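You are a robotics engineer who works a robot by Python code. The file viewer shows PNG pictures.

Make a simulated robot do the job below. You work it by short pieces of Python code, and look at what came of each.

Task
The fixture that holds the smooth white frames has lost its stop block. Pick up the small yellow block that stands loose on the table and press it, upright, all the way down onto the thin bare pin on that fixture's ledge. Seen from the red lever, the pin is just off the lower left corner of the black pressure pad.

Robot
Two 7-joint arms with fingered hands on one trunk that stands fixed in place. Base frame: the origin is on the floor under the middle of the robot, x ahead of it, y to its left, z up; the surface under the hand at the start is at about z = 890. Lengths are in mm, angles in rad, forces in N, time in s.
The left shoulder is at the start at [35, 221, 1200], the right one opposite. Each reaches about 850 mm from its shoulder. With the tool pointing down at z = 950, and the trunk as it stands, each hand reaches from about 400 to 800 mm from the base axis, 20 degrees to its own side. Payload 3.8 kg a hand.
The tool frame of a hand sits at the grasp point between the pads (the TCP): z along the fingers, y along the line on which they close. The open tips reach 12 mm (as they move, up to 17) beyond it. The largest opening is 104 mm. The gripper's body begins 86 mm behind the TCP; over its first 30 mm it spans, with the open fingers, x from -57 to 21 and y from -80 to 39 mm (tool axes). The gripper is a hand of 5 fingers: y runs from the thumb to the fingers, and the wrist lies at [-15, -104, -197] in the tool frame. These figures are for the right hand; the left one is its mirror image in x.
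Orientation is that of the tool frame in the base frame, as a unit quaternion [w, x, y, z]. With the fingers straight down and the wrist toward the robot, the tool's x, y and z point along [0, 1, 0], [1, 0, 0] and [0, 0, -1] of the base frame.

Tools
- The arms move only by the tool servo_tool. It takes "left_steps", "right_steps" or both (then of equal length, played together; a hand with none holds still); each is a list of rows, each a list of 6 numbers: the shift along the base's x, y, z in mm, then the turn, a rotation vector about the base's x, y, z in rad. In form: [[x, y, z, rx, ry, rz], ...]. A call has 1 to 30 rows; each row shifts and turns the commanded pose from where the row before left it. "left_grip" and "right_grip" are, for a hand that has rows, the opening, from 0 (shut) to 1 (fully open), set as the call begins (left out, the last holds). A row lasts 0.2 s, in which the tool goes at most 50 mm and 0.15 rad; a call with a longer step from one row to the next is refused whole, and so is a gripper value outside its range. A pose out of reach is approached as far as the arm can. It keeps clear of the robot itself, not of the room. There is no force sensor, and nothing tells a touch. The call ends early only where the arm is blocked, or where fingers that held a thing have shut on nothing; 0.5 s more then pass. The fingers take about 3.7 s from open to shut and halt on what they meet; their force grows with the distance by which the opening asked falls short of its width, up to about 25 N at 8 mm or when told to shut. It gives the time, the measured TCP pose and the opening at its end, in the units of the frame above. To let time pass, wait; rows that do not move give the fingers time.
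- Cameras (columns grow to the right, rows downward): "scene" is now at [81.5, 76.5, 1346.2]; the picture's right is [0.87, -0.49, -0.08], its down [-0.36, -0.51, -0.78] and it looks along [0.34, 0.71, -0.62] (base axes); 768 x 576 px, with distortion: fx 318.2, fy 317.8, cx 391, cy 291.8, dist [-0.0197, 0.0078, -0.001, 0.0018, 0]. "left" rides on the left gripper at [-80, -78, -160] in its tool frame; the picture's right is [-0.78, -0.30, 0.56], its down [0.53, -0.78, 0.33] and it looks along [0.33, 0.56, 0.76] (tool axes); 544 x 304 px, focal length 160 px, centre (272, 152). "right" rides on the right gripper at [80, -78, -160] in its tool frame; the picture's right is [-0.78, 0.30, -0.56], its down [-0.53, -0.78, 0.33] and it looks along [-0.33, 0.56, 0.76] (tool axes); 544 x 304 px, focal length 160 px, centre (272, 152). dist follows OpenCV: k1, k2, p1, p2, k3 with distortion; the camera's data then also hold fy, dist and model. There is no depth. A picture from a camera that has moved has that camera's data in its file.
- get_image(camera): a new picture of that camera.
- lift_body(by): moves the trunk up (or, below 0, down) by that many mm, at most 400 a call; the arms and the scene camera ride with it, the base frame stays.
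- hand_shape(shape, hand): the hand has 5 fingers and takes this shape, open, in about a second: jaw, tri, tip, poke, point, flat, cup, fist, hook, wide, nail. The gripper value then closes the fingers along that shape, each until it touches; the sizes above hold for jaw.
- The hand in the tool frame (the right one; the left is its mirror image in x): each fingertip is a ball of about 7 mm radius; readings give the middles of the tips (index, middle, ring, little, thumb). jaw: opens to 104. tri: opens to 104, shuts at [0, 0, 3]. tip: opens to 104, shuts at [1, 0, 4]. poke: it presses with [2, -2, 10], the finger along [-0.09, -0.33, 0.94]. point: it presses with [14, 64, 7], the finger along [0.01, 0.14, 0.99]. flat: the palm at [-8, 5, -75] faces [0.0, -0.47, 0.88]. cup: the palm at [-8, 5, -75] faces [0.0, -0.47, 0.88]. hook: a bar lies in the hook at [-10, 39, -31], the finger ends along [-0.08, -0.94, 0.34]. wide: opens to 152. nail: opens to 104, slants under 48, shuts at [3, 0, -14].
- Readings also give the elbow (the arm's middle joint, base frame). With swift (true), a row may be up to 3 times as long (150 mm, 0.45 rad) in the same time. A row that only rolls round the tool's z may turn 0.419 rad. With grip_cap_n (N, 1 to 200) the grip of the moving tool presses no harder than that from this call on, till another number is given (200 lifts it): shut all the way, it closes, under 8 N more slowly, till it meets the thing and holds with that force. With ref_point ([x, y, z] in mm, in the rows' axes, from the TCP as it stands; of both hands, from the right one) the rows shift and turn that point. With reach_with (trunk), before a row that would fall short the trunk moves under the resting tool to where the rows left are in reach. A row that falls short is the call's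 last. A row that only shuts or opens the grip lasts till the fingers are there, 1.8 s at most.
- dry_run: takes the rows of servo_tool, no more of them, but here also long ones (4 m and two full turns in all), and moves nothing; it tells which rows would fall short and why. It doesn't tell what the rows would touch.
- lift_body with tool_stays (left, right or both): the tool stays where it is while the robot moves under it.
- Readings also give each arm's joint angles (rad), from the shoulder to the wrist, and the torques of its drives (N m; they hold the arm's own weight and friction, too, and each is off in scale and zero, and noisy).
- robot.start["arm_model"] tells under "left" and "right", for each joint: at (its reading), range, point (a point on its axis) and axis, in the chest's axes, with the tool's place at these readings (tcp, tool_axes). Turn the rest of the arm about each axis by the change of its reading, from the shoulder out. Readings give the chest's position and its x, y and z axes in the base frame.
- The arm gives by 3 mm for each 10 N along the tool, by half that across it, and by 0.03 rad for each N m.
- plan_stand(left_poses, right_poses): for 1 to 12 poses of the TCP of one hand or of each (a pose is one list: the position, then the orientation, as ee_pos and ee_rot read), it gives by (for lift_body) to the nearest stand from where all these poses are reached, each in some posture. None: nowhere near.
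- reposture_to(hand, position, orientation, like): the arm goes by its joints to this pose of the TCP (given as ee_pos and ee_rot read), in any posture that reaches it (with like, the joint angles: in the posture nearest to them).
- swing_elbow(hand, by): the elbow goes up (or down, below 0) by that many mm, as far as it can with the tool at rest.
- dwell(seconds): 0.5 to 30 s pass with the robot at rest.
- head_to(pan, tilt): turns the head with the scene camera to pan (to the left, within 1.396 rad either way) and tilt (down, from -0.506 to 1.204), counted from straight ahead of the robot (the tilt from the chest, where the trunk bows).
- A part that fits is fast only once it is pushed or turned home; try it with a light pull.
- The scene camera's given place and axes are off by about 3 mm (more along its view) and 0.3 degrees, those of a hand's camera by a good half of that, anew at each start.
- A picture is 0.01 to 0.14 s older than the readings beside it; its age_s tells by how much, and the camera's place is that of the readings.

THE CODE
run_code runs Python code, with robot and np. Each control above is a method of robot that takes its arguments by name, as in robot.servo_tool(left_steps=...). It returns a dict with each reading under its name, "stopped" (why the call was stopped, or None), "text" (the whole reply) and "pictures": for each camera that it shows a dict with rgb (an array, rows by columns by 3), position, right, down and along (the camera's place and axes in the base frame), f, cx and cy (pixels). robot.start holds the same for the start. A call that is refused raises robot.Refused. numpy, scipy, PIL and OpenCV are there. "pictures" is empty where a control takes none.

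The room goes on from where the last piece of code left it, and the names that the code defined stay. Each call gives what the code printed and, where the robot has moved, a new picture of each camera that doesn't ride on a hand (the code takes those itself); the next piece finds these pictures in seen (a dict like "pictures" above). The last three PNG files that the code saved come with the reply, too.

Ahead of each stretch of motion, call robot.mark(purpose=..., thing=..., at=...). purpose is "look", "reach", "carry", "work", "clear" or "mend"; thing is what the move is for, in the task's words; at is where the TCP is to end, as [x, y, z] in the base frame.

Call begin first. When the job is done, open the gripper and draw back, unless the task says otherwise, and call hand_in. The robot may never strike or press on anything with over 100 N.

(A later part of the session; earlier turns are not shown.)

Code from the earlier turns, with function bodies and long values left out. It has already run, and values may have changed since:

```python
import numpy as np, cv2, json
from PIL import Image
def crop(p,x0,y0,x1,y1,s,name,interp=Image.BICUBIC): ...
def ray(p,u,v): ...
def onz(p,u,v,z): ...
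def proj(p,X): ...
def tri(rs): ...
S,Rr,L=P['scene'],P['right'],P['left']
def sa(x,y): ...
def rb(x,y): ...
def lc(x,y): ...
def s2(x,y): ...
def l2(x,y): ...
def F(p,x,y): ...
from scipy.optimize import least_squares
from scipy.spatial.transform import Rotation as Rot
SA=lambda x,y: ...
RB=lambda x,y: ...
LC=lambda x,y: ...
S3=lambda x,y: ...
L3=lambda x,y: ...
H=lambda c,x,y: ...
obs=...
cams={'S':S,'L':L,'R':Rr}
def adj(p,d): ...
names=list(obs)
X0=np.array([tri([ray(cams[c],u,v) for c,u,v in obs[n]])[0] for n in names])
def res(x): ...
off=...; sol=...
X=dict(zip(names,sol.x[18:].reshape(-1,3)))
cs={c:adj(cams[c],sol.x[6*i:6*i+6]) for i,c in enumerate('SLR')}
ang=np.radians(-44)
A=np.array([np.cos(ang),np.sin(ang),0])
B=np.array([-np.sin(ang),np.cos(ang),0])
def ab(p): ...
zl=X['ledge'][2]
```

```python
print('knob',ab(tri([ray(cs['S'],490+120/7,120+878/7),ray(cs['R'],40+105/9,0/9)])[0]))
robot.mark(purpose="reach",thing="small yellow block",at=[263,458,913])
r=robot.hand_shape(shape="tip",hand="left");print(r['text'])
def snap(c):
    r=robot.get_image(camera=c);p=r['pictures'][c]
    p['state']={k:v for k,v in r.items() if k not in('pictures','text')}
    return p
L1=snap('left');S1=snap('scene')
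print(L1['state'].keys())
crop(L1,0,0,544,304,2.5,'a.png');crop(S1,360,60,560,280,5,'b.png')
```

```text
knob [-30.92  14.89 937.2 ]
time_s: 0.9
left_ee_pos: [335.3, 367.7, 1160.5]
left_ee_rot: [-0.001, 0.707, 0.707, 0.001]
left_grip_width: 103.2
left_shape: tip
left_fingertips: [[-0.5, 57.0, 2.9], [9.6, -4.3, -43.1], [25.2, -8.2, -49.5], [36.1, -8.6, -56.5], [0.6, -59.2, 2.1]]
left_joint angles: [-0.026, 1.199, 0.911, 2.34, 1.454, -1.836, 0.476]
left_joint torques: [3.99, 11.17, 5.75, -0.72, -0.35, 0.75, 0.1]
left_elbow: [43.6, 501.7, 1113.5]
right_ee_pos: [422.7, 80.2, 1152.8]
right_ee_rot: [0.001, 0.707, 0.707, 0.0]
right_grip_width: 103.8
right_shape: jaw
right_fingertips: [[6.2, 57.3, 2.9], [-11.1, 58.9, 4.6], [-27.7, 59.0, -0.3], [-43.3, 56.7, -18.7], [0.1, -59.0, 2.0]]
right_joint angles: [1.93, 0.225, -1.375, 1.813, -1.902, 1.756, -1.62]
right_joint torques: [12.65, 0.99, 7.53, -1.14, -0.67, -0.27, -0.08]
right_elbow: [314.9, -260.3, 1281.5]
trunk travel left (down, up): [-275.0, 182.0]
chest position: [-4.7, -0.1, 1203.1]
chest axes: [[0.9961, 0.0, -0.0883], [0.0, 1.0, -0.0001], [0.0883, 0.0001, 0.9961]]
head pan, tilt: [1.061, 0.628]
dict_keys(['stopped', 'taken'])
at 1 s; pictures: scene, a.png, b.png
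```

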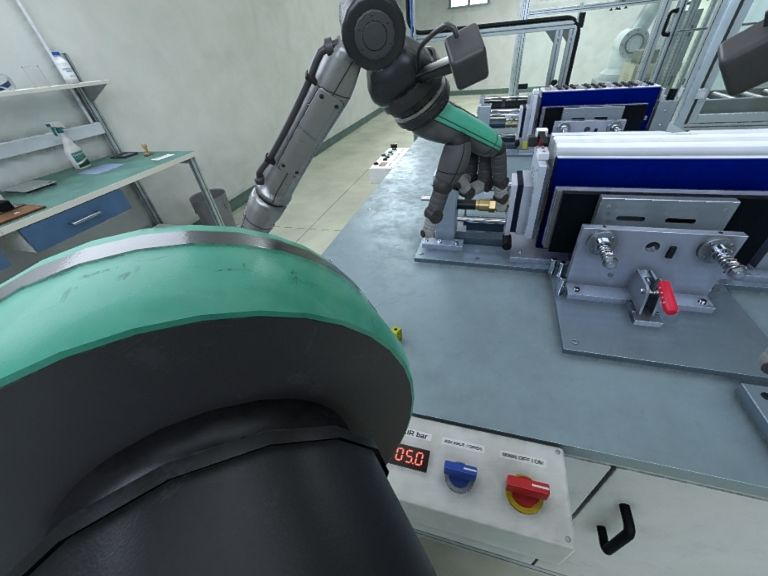

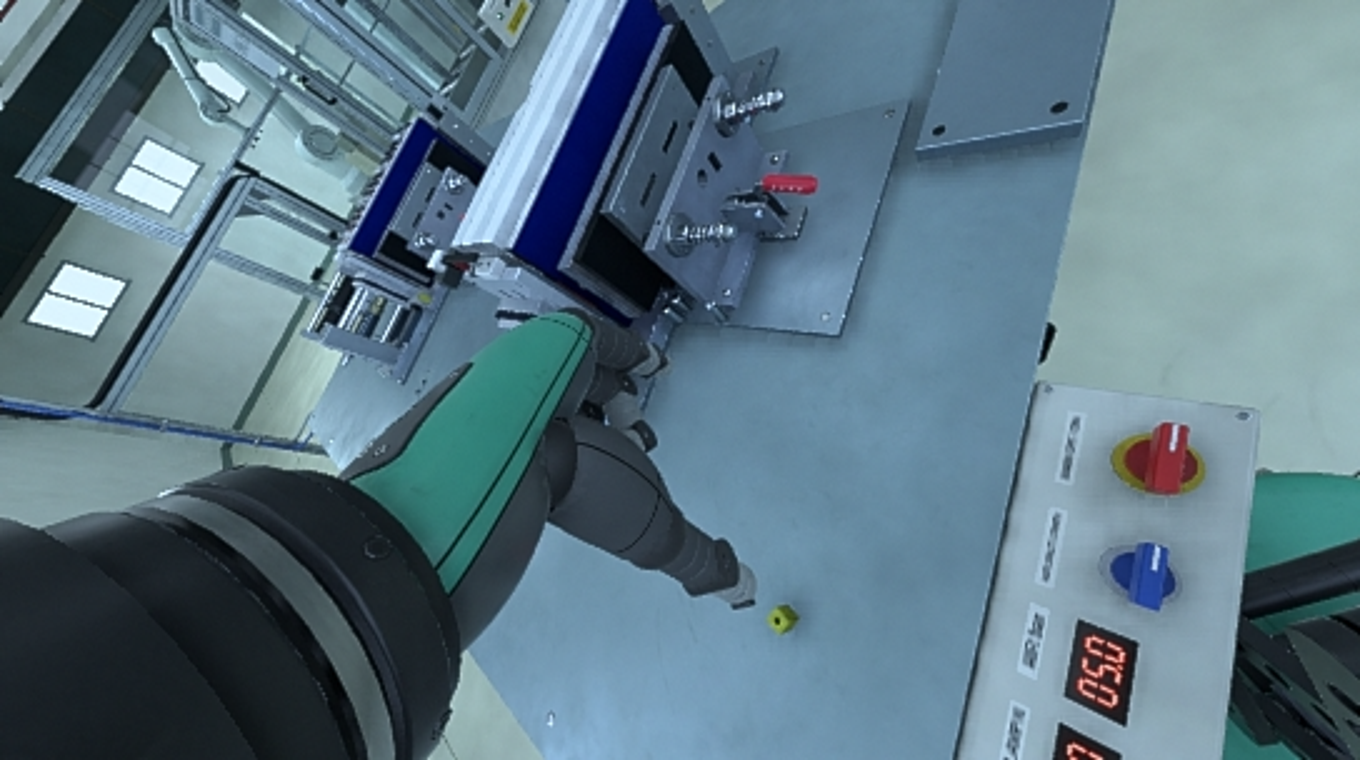

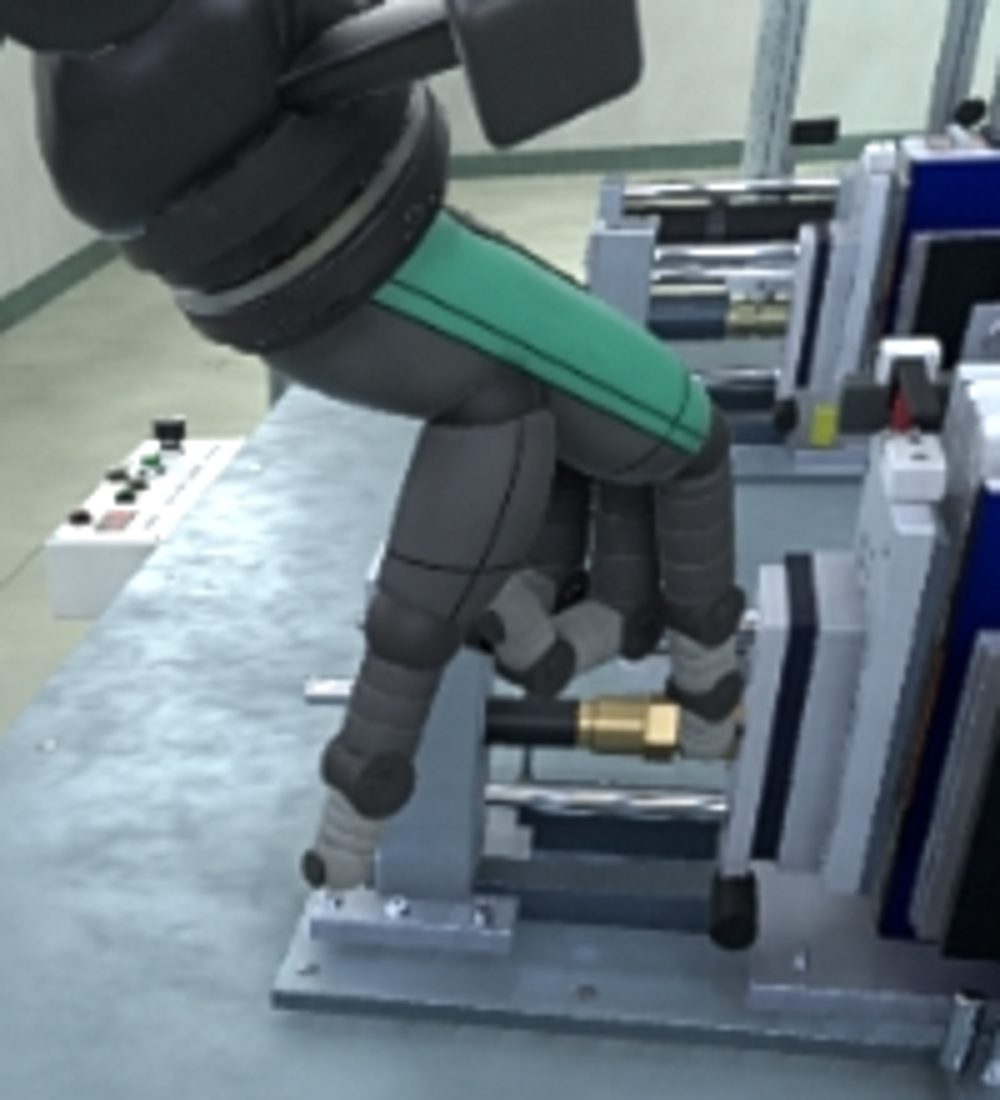

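```python
st=r
def pose(r,h='left'):
    q=r[h+'_ee_rot'];return np.array(r[h+'_ee_pos'],float),Rot.from_quat([q[1],q[2],q[3],q[0]]).as_matrix()
p0,R0=pose(r)
Sc=cs['S']
def tool_on_x(p,u,v,x):
    o,d=ray(p,u,v);o=R0.T@(o-p0);d=R0.T@d;return o+d*(x-o[0])/d[0]
for n,(x,y,tx) in dict(itip=(708,735,-.5),idip=(706,692,-1),ipip=(705,620,-3),imcp=(685,450,-6),ttip=(338,862,.6),tip=(368,775,-2),tmcp=(412,628,-5),tcmc=(495,420,-8),mpip=(625,625,10),mdip=(540,665,10),mtip=(515,600,10),wrist=(290,215,15)).items():
    print(n,tool_on_x(Sc,360+x/5,60+y/5,tx))
# knob fit
def W(a,b,z): return np.array([*(X['pinb'][:2]+a*A[:2]+b*B[:2]),z])
ptsS=[(490+x/7,120+y/7) for x,y in [(86,872),(95,897),(118,909),(142,898),(151,872)]]
ptsR=[(40+x/9,y/9) for x,y in [(20,3),(50,42),(100,70),(145,80),(180,70),(192,35)]]
def kres(v):
    c=W(*v[:3]);out=[]
    for cam,pts in((cs['S'],ptsS),(cs['R'],ptsR)):
        for u,w in pts:
            o,d=ray(cam,u,w);t=((c-o)@B)/(d@B);out.append(np.linalg.norm(o+t*d-c)-v[3])
    return out
k=least_squares(kres,[-30,10,940,10]);print(k.x,k.fun)
im=Rr['rgb'].astype(float);im=(255*(im/255)**0.6).astype(np.uint8)
crop(im,30,0,130,45,12,'a.png')
im=S1['rgb'].astype(float);im=(255*(im/255)**0.7).astype(np.uint8)
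crop(im,495,215,565,275,15,'b.png')
```

```text
itip [-0.5  58.4   2.53]
idip [ -1.    54.83 -10.59]
ipip [ -3.    48.74 -31.75]
imcp [ -6.    31.76 -76.25]
ttip [  0.6  -59.77   2.21]
tip [ -2.   -52.92 -19.51]
tmcp [ -5.   -43.4  -53.07]
tcmc [ -8.   -25.47 -93.74]
mpip [ 10.    34.56 -30.26]
mdip [ 10.     7.47 -26.77]
mtip [ 10.    -1.84 -45.35]
wrist [  15.    -60.25 -134.13]
[-31.46   2.96 942.43  11.09] [ 0.46 -1.19 -0.06 -1.09 -0.95 -0.6   0.7   0.88  0.42 -0.22  1.65]
at 1 s; pictures: a.png, b.png
```

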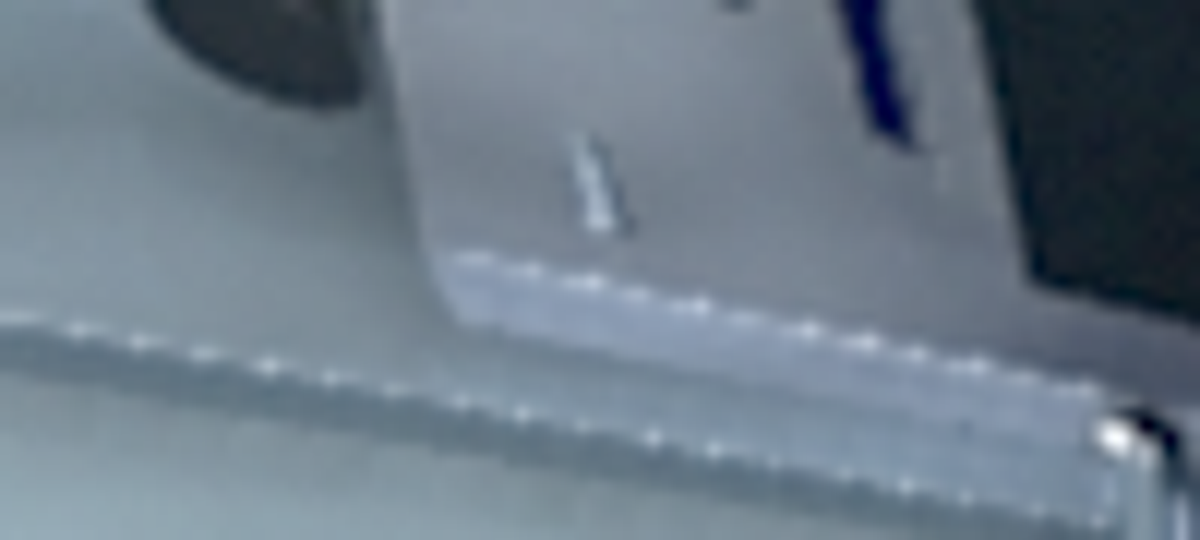

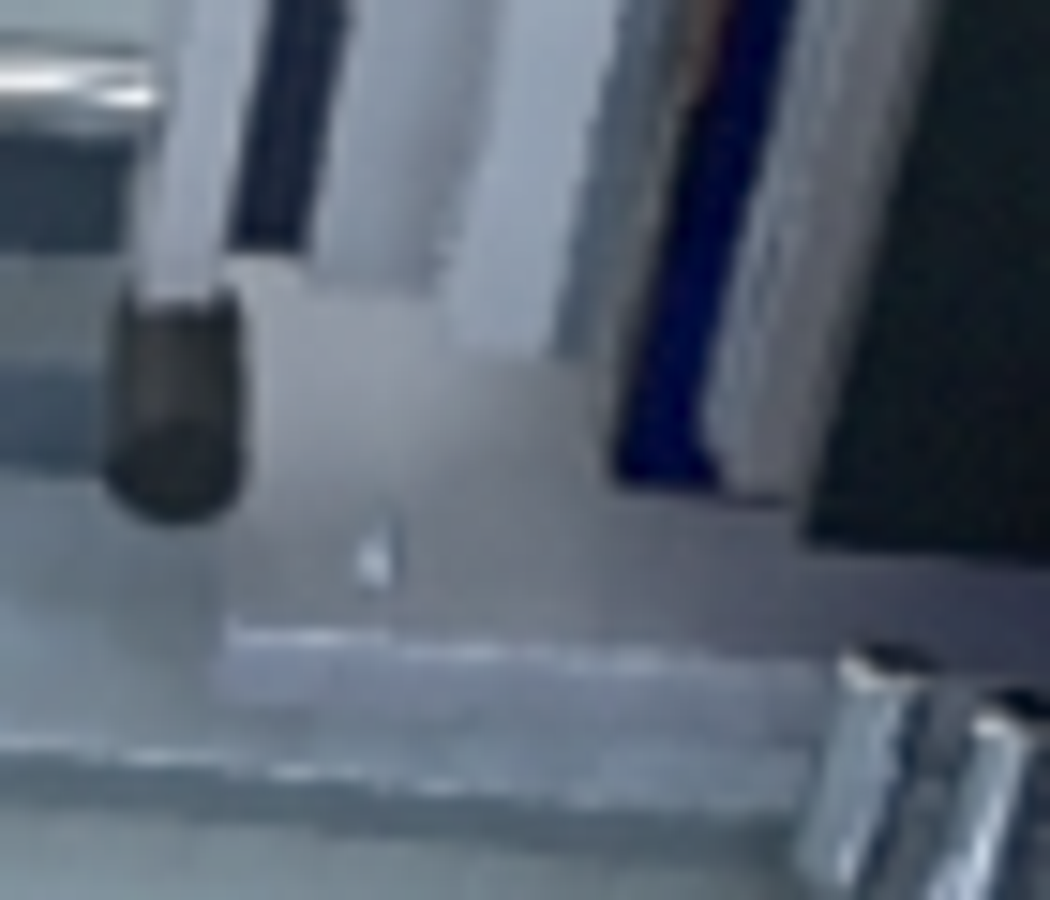

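```python
def seg(p,q,r0,r1=None,n=8):
    r1=r0 if r1 is None else r1
    return [(*(np.array(p)*(1-t)+np.array(q)*t),r0*(1-t)+r1*t) for t in np.linspace(0,1,n)]
def handm(w=16):
    e=(w-16)/2
    s=[]
    s+=seg((0,14+e,4),(-1,20+e*.85,-8),7.5,8.5)+seg((-1,20+e*.85,-8),(-3,26+e*.6,-29),8.5,10)+seg((-3,26+e*.6,-29),(-6,32,-76),10,12)
    s+=seg((0,-14-e,4),(-2,-21-e*.8,-17),7.5,10)+seg((-2,-21-e*.8,-17),(-5,-27-e*.5,-50),10,11)+seg((-5,-27-e*.5,-50),(-8,-25,-94),12,16)
    for x,dz,dy in((10,0,0),(27,-6,-4),(42,-15,-8)):
        s+=seg((x,32+dy,-76+dz/2),(x,35+dy,-30+dz),11,10)+seg((x,35+dy,-30+dz),(x,7+dy,-27+dz),10,9)+seg((x,7+dy,-27+dz),(x,-4+dy,-43+dz),9,8)
    for x in(-5,15,38): s+=seg((x,25,-82),(x*.6+6,-45,-125),17,24)
    s+=seg((15,-60,-138),(15,-104,-197),42,42)
    s+=seg((-85,-86,-172),(-90,-95,-183),30)
    return np.array(s)
# boxes in (a,b,z), pin at (0,0)
boxes={'push':([6,17,950],[26,160,1120]),'mid':([-36,45,940],[8,130,1075]),'frames':([38,33,920],[500,160,1152]),
'pad':([54,-22,945],[450,30,1080]),'pad2':([45,5,925],[450,35,1080]),'clamp':([85,-97,905],[350,-80,1049]),'midpl':([115,-50,950],[330,-20,1085]),
'spring':([105,-185,995],[140,-90,1035]),'bolts':([58,-110,900],[90,-35,942]),'ledge':([-22,-14,900],[500,160,921]),
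'knob':([-41,-3,932],[-21,50,953]),'base':([-250,-25,890],[500,200,903]),'table':([-900,-900,800],[900,900,890]),'cyl':([-200,30,900],[-150,150,1090]),'rods':([-160,55,930],[-30,130,1060])}
def Rab(psi,th):
    psi,th=np.radians([psi,th]);y=np.array([-np.sin(psi),np.cos(psi),0]);z0=np.array([0,0,-1.]);x0=np.cross(y,z0)
    z=z0*np.cos(th)-x0*np.sin(th);return np.c_[np.cross(y,z),y,z]
def clear(Rm,pos,w=16):
    h=handm(w);pts=(h[:,:3]-[0,0,4])@Rm.T+pos;out={}
    for n,(lo,hi) in boxes.items():
        d=np.linalg.norm(np.maximum(0,np.maximum(np.array(lo)-pts,pts-np.array(hi))),axis=1)-h[:,3];out[n]=d.min()
    return out
for psi in range(-140,131,10):
    row=[]
    for th in (0,15,30,45,60):
        c=clear(Rab(psi,th),np.array([0,0,944]),20);c.pop('ledge');n=min(c,key=c.get);row.append(f'{c[n]:6.1f} {n:7s}')
    print(f'{psi:5d}',*row)
print()
for psi in range(-140,11,10):
    row=[]
    for th in (-15,-30,-45,-60):
        c=clear(Rab(psi,th),np.array([0,0,944]),20);c.pop('ledge');n=min(c,key=c.get);row.append(f'{c[n]:6.1f} {n:7s}')
    print(f'{psi:5d}',*row)
```

```text
-140  -31.0 mid      -39.7 mid      -42.0 push     -42.0 frames   -42.0 frames 
 -130  -31.0 mid      -39.7 mid      -42.0 push     -42.0 push     -41.9 frames 
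 -120  -28.0 mid      -39.7 mid      -42.0 mid      -42.0 mid      -42.0 push   
 -110  -21.5 mid      -38.3 mid      -42.0 mid      -42.0 mid      -28.9 mid    
 -100  -19.0 push     -27.6 mid      -42.0 rods     -42.0 rods     -33.1 rods   
  -90  -18.0 push     -24.3 rods     -42.0 rods     -42.0 rods     -41.5 rods   
  -80  -18.0 push     -22.0 mid      -42.0 rods     -42.0 rods     -42.0 rods   
  -70  -18.0 push     -21.0 mid      -42.0 rods     -42.0 rods     -42.0 cyl    
  -60  -17.5 push     -20.0 mid      -29.7 rods     -42.0 cyl      -42.0 cyl    
  -50  -17.0 push     -19.0 mid      -25.9 cyl      -42.0 cyl      -42.0 cyl    
  -40  -15.9 push     -18.0 mid      -19.0 rods     -34.4 cyl      -42.0 cyl    
  -30  -17.0 push     -14.4 mid      -17.0 mid      -18.0 rods     -23.9 cyl    
  -20  -17.0 push      -8.6 mid      -11.5 rods     -15.5 rods     -17.0 rods   
  -10  -17.0 push      -4.2 push      -5.4 mid       -9.7 knob     -10.0 knob   
    0  -16.0 push      -1.0 push       0.0 mid       -4.7 knob     -10.0 knob   
   10  -12.9 push       2.2 push       0.7 knob      -4.5 knob     -10.0 knob   
   20  -10.3 push       3.4 knob      -0.1 knob      -3.8 knob      -9.7 knob   
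   30   -7.6 push       0.3 knob      -2.5 knob      -5.9 knob      -9.6 knob   
   40   -5.5 push      -2.4 knob      -4.9 knob      -7.4 knob      -8.8 knob   
   50   -8.3 pad       -4.4 knob      -6.3 knob      -8.3 knob      -8.7 knob   
   60  -27.6 frames    -6.1 knob      -7.6 knob      -8.4 knob      -8.7 knob   
   70  -30.0 frames    -7.0 knob      -8.0 knob      -8.4 knob      -8.5 knob   
   80  -35.2 pad      -18.5 frames    -8.0 knob      -8.4 knob      -7.7 knob   
   90  -36.0 pad      -30.0 frames   -16.2 clamp    -14.6 clamp    -41.0 spring 
  100  -36.0 pad      -30.0 frames   -24.8 clamp    -35.3 clamp    -42.0 spring 
  110  -36.0 pad      -36.4 pad      -26.1 midpl    -42.0 clamp    -42.0 spring 
  120  -42.0 frames   -42.0 pad      -42.0 midpl    -33.7 clamp    -42.0 clamp  
  130  -42.0 frames   -42.0 pad      -42.0 midpl    -42.0 midpl    -34.2 clamp  

 -140  -16.2 mid       -5.9 knob      -8.7 knob     -10.0 knob   
 -130   -9.3 push      -7.3 knob      -8.9 knob     -10.0 knob   
 -120   -9.4 push      -8.0 knob      -8.9 knob      -9.3 knob   
 -110   -9.6 push      -8.1 knob      -8.9 knob      -8.4 knob   
 -100   -9.8 push      -7.9 knob      -7.2 knob      -6.5 knob   
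  -90  -14.4 push      -5.5 knob      -4.7 knob      -4.2 knob   
  -80  -17.0 push      -9.4 push      -2.6 knob      -2.4 knob   
  -70  -17.0 push     -10.1 push      -1.0 knob      -1.0 knob   
  -60  -18.0 push     -10.3 push      -7.3 pad       -7.8 pad    
  -50  -17.0 push     -12.6 pad      -14.4 pad      -12.6 pad    
  -40  -16.0 push     -15.3 pad      -17.0 pad      -17.0 pad    
  -30  -17.0 push     -16.6 push     -30.0 spring   -22.3 clamp  
  -20  -17.0 push     -17.0 push     -26.0 spring   -42.0 clamp  
  -10  -17.0 push     -18.0 pad2     -31.4 clamp    -42.0 clamp  
    0  -17.0 push     -25.1 clamp    -30.0 clamp    -42.0 clamp  
   10  -18.0 push     -23.4 midpl    -37.6 midpl    -42.0 midpl
at 1 s; pictures: none, as the robot has not moved
```

```python
def clear(Rm,pos,w=16):
    h=handm(w);pts=(h[:,:3]-[0,0,4])@Rm.T+pos;out={}
    for n,(lo,hi) in boxes.items():
        if n=='knob':
            rr=np.maximum(0,np.hypot(pts[:,0]-(lo[0]+hi[0])/2,pts[:,2]-(lo[2]+hi[2])/2)-(hi[2]-lo[2])/2);d=np.hypot(rr,np.maximum(0,lo[1]-pts[:,1]))-h[:,3]
        else: d=np.linalg.norm(np.maximum(0,np.maximum(np.array(lo)-pts,pts-np.array(hi))),axis=1)-h[:,3]
        out[n]=d.min()
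    return out
for pit in (0,8):
  print('pitch',pit)
  for psi in range(-10,41,5):
    row=[]
    for th in (10,15,20,25,30,35):
        Rm=Rab(psi,th);Rm=Rot.from_rotvec(-Rab(psi,0)[:,0]*np.radians(pit)).as_matrix()@Rm
        c=clear(Rm,np.array([0,0,944]),20);c.pop('ledge');n=min(c,key=c.get);row.append(f'{c[n]:6.1f} {n:7s}')
    print(f'{psi:5d}',*row)
def Rw(yaw,th): return Rab(yaw-90,th)
def quat(Rm): q=Rot.from_matrix(Rm).as_quat();return [q[3],*q[:3]]
def row(pa,Ra,pb,Rb): return [float(v) for v in (*(np.array(pb)-pa),*Rot.from_matrix(Rb@Ra.T).as_rotvec())]
wp=[(p0,R0),(np.array([263,458,990.]),Rw(24.5,20)),(np.array([263,458,918.]),Rw(24.5,20)),(np.array([280,458,1000.]),Rw(24.5,20)),(np.array([590,480,1000.]),Rw(56,20)),(np.array([634,512,975.]),Rw(56,20)),(np.array([634,512,945.]),Rw(56,20))]
d=robot.dry_run(left_steps=[row(*wp[i],*wp[i+1]) for i in range(len(wp)-1)]);print(d['text'])
d=robot.dry_run(left_steps=[row(*wp[i],*wp[i+1]) for i in range(2)]);print(d)
```

```text
pitch 0
  -10   -6.0 push      -4.2 push      -3.9 mid       -4.9 mid       -5.4 mid       -5.8 mid    
   -5   -3.6 push      -2.5 push      -2.1 push      -1.9 mid       -2.1 mid       -2.4 mid    
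    0   -1.4 push      -1.0 push      -0.5 push      -0.1 push       0.0 mid        0.0 mid    
    5    0.2 push       0.6 push       1.1 push       1.4 push       1.7 push       1.0 knob   
   10    1.8 push       2.2 push       2.5 push       2.8 push       3.0 push       1.0 knob   
   15    3.3 push       3.7 push       4.0 push       4.2 push       3.8 knob       1.6 knob   
   20    4.8 push       5.1 push       5.3 knob       4.5 knob       3.5 knob       2.0 knob   
   25    5.2 knob       4.6 knob       3.9 knob       3.1 knob       2.2 knob       1.2 knob   
   30    3.9 knob       3.3 knob       2.7 knob       1.9 knob       1.0 knob       0.1 knob   
   35    2.6 knob       2.1 knob       1.5 knob       0.7 knob      -0.0 knob      -0.9 knob   
   40    1.4 knob       0.9 knob       0.4 knob      -0.3 knob      -1.0 knob      -1.8 knob   
pitch 8
  -10   -5.1 push      -4.1 push      -3.8 push      -3.6 push      -3.3 push      -3.0 push   
   -5   -3.2 push      -2.7 push      -2.4 push      -2.1 push      -1.9 push      -1.8 push   
    0   -1.5 push      -1.2 push      -0.9 push      -0.7 push      -0.6 push      -0.4 push   
    5    0.0 push       0.3 push       0.5 push       0.7 push       0.8 push       0.9 push   
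   10    1.5 push       1.8 push       1.9 push       2.1 push       2.1 push       1.5 knob   
   15    2.9 push       3.2 push       3.3 push       3.4 push       3.4 push       2.4 knob   
   20    4.4 push       4.5 push       4.7 push       4.7 push       4.7 push       3.2 knob   
   25    5.6 push       5.9 push       5.6 knob       5.1 knob       4.4 knob       3.5 knob   
   30    5.1 knob       4.8 knob       4.5 knob       3.9 knob       3.3 knob       2.5 knob   
   35    4.0 knob       3.7 knob       3.3 knob       2.8 knob       2.3 knob       1.6 knob   
   40    2.9 knob       2.6 knob       2.3 knob       1.9 knob       1.4 knob       0.7 knob   
every row is in reach
left fingertips at the last pose, as now bent (base frame): [[667.0, 558.0, 942.0], [612.0, 521.0, 982.0], [595.0, 528.0, 983.0], [584.0, 533.0, 984.0], [601.0, 462.0, 943.0]]
{'stopped': None, 'text': 'every row is in reach\nleft fingertips at the last pose, as now bent (base frame): [[316.0, 480.0, 915.0], [249.0, 477.0, 955.0], [238.0, 491.0, 956.0], [231.0, 501.0, 957.0], [209.0, 432.0, 916.0]]', 'every row is in reach': '', 'left fingertips at the last pose, as now bent (base frame)': [[316.0, 480.0, 915.0], [249.0, 477.0, 955.0], [238.0, 491.0, 956.0], [231.0, 501.0, 957.0], [209.0, 432.0, 916.0]], 'pictures': {}}
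at 1 s; pictures: scene
```

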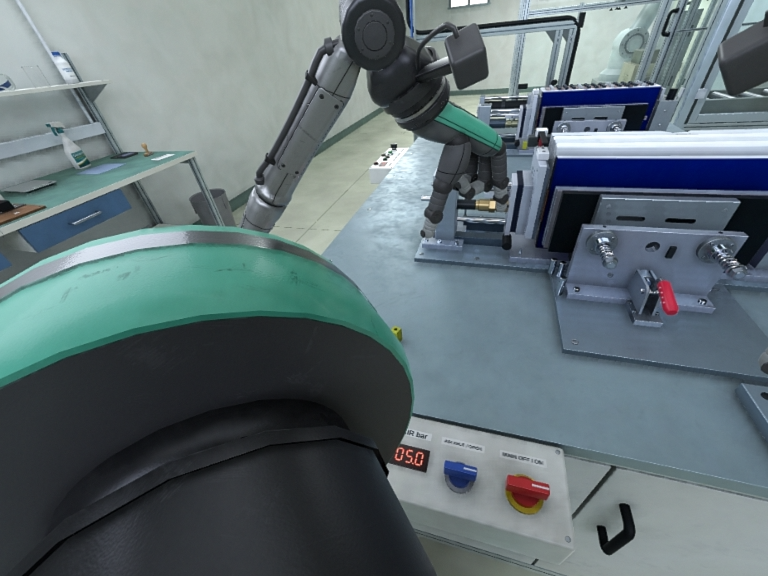

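```python
from scipy.spatial.transform import Slerp
cmd=[p0.copy(),R0.copy()]
LOG=[]
def rows_to(pa,Ra,pb,Rb,v=30,w=0.1,n=None,ease=True):
    d=np.array(row(pa,Ra,pb,Rb))
    if n is None: n=int(max(1,np.ceil(np.linalg.norm(d[:3])/v),np.ceil(np.linalg.norm(d[3:])/w)))
    wt=np.ones(n)
    if ease and n>=3: wt=np.r_[0.5,np.ones(n-1),0.5]
    return [list(map(float,d*k/wt.sum())) for k in wt]
def go(pb,Rb=None,grip=None,v=30,w=0.1,n=None,via=(),**kw):
    global st
    Rb=cmd[1] if Rb is None else Rb;pb=np.array(pb,float)
    pts=[tuple(cmd)]+list(via)+[(pb,Rb)];rows=[]
    for i in range(len(pts)-1): rows+=rows_to(*pts[i],*pts[i+1],v,w,n,ease=not via)
    if grip is not None: kw['left_grip']=grip
    st=robot.servo_tool(left_steps=rows,**kw)
    cmd[0],cmd[1]=pb,Rb
    p,Rm=pose(st)
    print('stopped',st['stopped'],'t',st['time_s'],'pos',p,'err',p-pb,'roterr deg',np.degrees(Rot.from_matrix(Rm@Rb.T).as_rotvec()),'w',st['left_grip_width'])
    print(' tips',st['left_fingertips'][0],st['left_fingertips'][4],'q',st['left_joint angles'],'tau',st['left_joint torques'],'elbow',st['left_elbow'],'chest',st['chest position'])
    LOG.append(st)
    return st
V=[]
def look():
    p=snap('left');p['st']=st;V.append(p);return p
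L1['st']=st;V.append(L1)
TH=15
robot.mark(purpose="reach",thing="small yellow block",at=[263,458,918])
go([280,438,1040],Rw(19,12),grip=0.45)
p=look();crop(p,0,0,544,304,2.5,'a.png')
```

```text
stopped None t 2.8 pos [ 278.2  436.5 1039.9] err [-1.8 -1.5 -0.1] roterr deg [-0.15 -0.17 -0.08] w 46.5
 tips [0.4, 29.5, 4.5] [-0.1, -31.2, 3.7] q [-0.435, 0.595, 1.201, 2.447, 1.222, -1.705, 0.319] tau [-1.0, 9.6, 4.77, 2.6, -0.09, 0.72, 0.14] elbow [-69.1, 410.0, 998.1] chest [-4.7, -0.1, 1203.2]
at 3 s; pictures: scene, a.png
```

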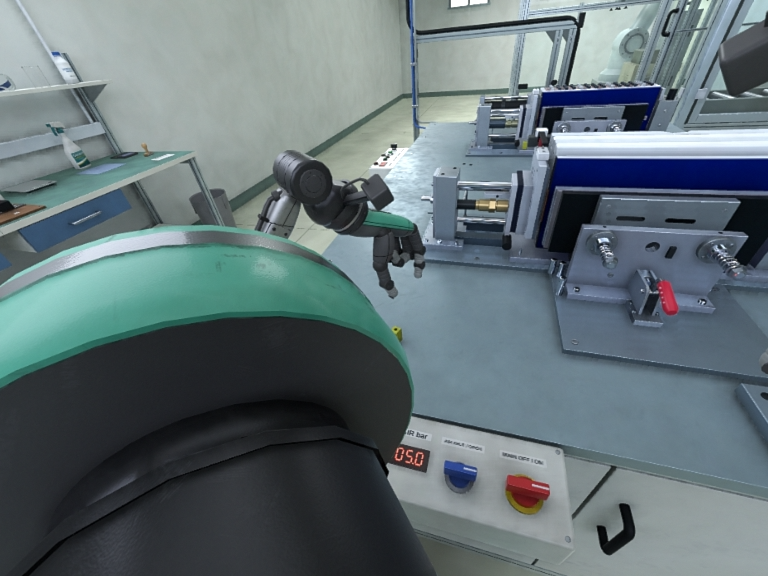

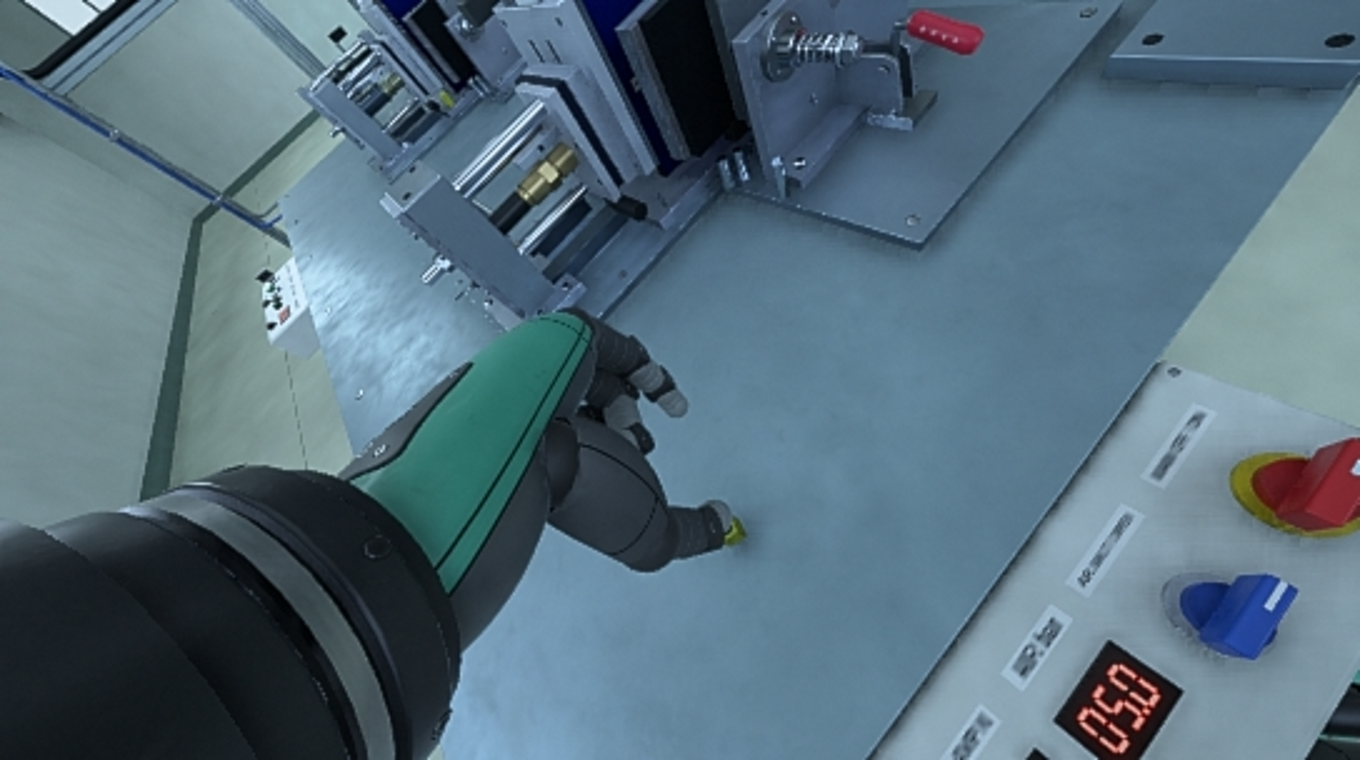

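```python
go([256,457,970],Rw(24.5,TH))
p=look();crop(p,0,0,544,304,2.5,'a.png')
u,v=proj(p,[263,458,915]);print(u,v)
crop(p,250,150,310,210,16,'b.png')
crop(V[1],225,40,305,110,12,'c.png')
```

```text
stopped None t 4.1 pos [254.2 455.5 969.8] err [-1.8 -1.5 -0.2] roterr deg [-0.17 -0.2  -0.1 ] w 46.5
 tips [0.4, 31.2, 3.8] [0.1, -31.7, 3.2] q [-0.515, 0.325, 1.169, 2.433, 1.11, -1.555, 0.164] tau [-1.56, 7.75, 5.18, 3.98, 0.06, 0.84, 0.13] elbow [-107.5, 338.5, 974.6] chest [-4.7, -0.0, 1203.2]
286.4104860669447 187.70080814984573
at 4 s; pictures: scene, a.png, b.png, c.png
```

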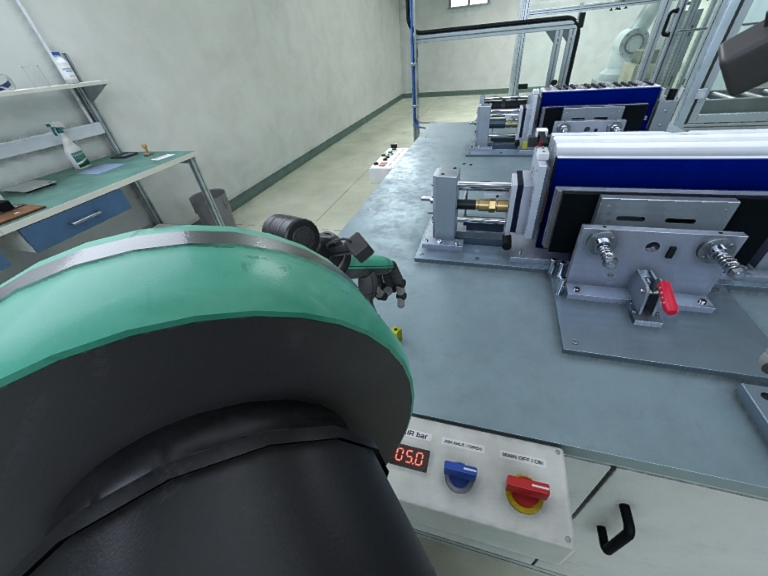

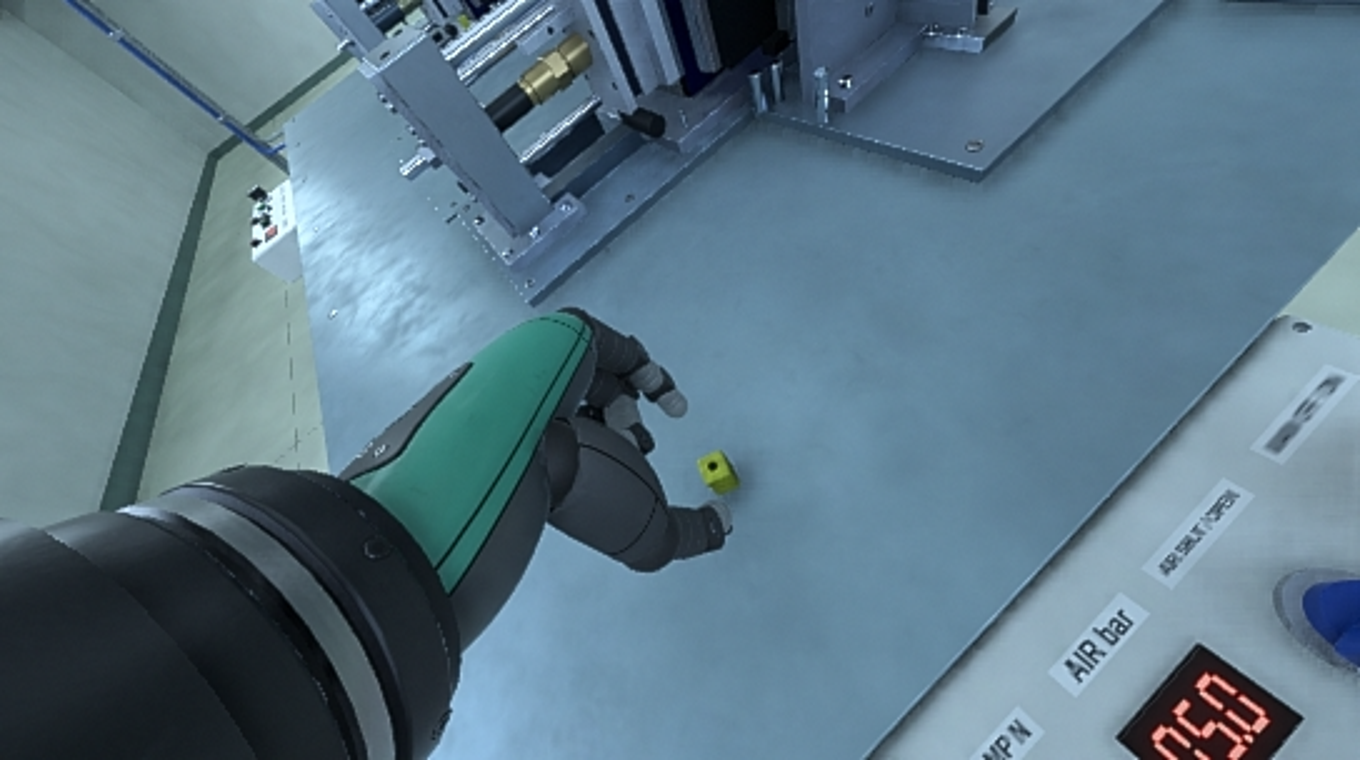

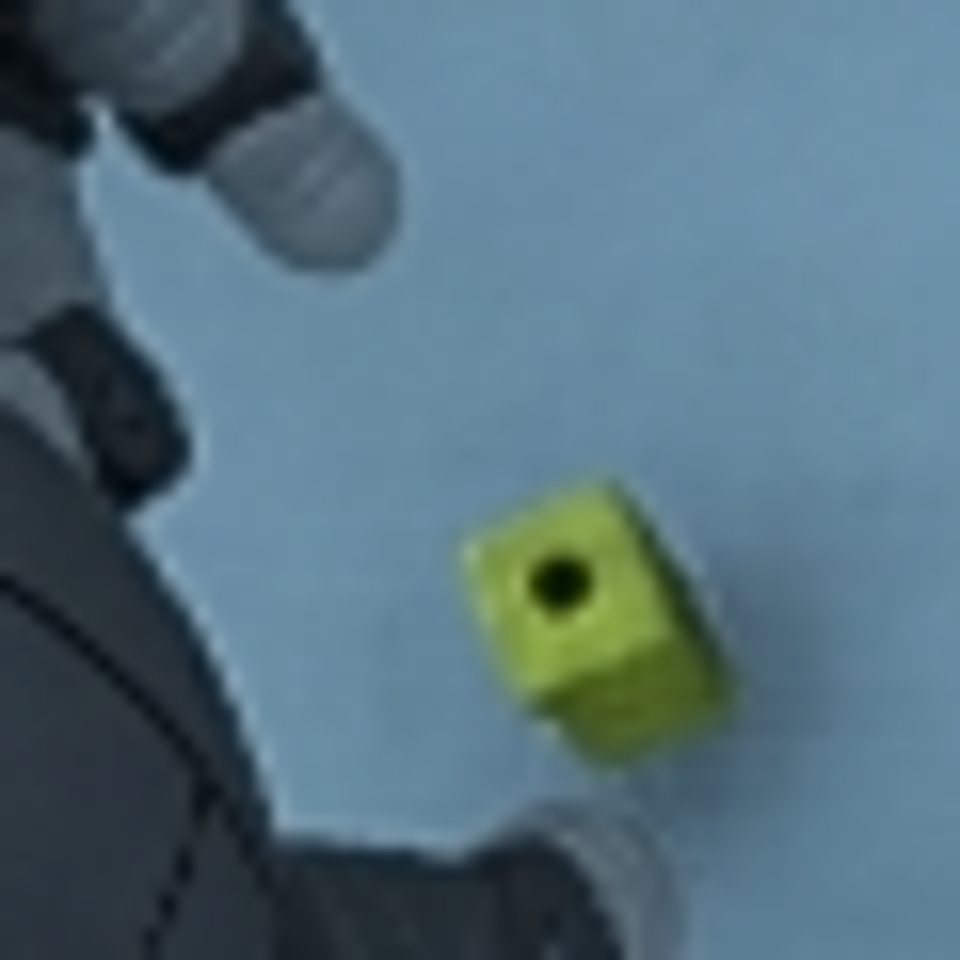

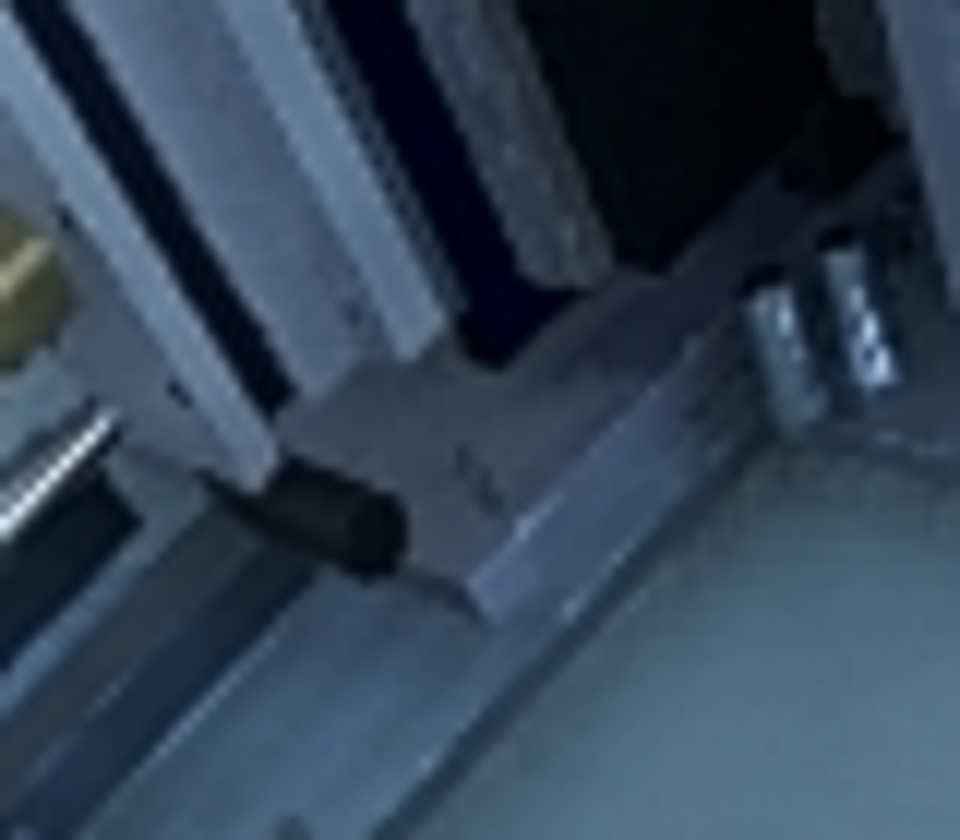

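```python
def sheet(items,hw=10,s=12,name='a.png',cols=5,gam=0.8):
    from PIL import ImageDraw
    n=len(items);T=2*hw*s
    out=Image.new('RGB',(T*min(cols,n),T*((n+cols-1)//cols)));org=[]
    for i,(lab,p,uv) in enumerate(items):
        x0,y0=int(round(uv[0]))-hw,int(round(uv[1]))-hw;org.append((x0,y0))
        im=crop((255*(p['rgb']/255.)**gam).astype(np.uint8),x0,y0,x0+2*hw,y0+2*hw,s,None);dr=ImageDraw.Draw(im);dr.text((3,3),lab,fill=(255,255,0));dr.rectangle((0,0,T-1,T-1),outline=(255,255,255))
        out.paste(im,(T*(i%cols),T*(i//cols)))
    out.save(name)
    def back(x,y):
        i=int(y//T)*cols+int(x//T);return items[i][0],org[i][0]+(x%T)/s,org[i][1]+(y%T)/s
    return back
X['bscr']=onz(cs['S'],477.5,258.3,902);X['tscr']=onz(L,220,287,890);X['bscr2']=onz(cs['S'],421.5,253.7,902)
allc={'S':S,'R':Rr,'0':V[0],'1':V[1],'2':V[2]}
it=[]
for n in ['ps','bs','screw','bscr','tscr']:
    for c,p in allc.items():
        uv=proj(cs.get(c,p),X[n]);it.append((n+':'+c,p,np.clip(uv,-20,800)))
bk=sheet(it,hw=10,s=11)
crop(V[2],235,15,305,75,14,'b.png')
```

```text
at 4 s; pictures: a.png, b.png
```

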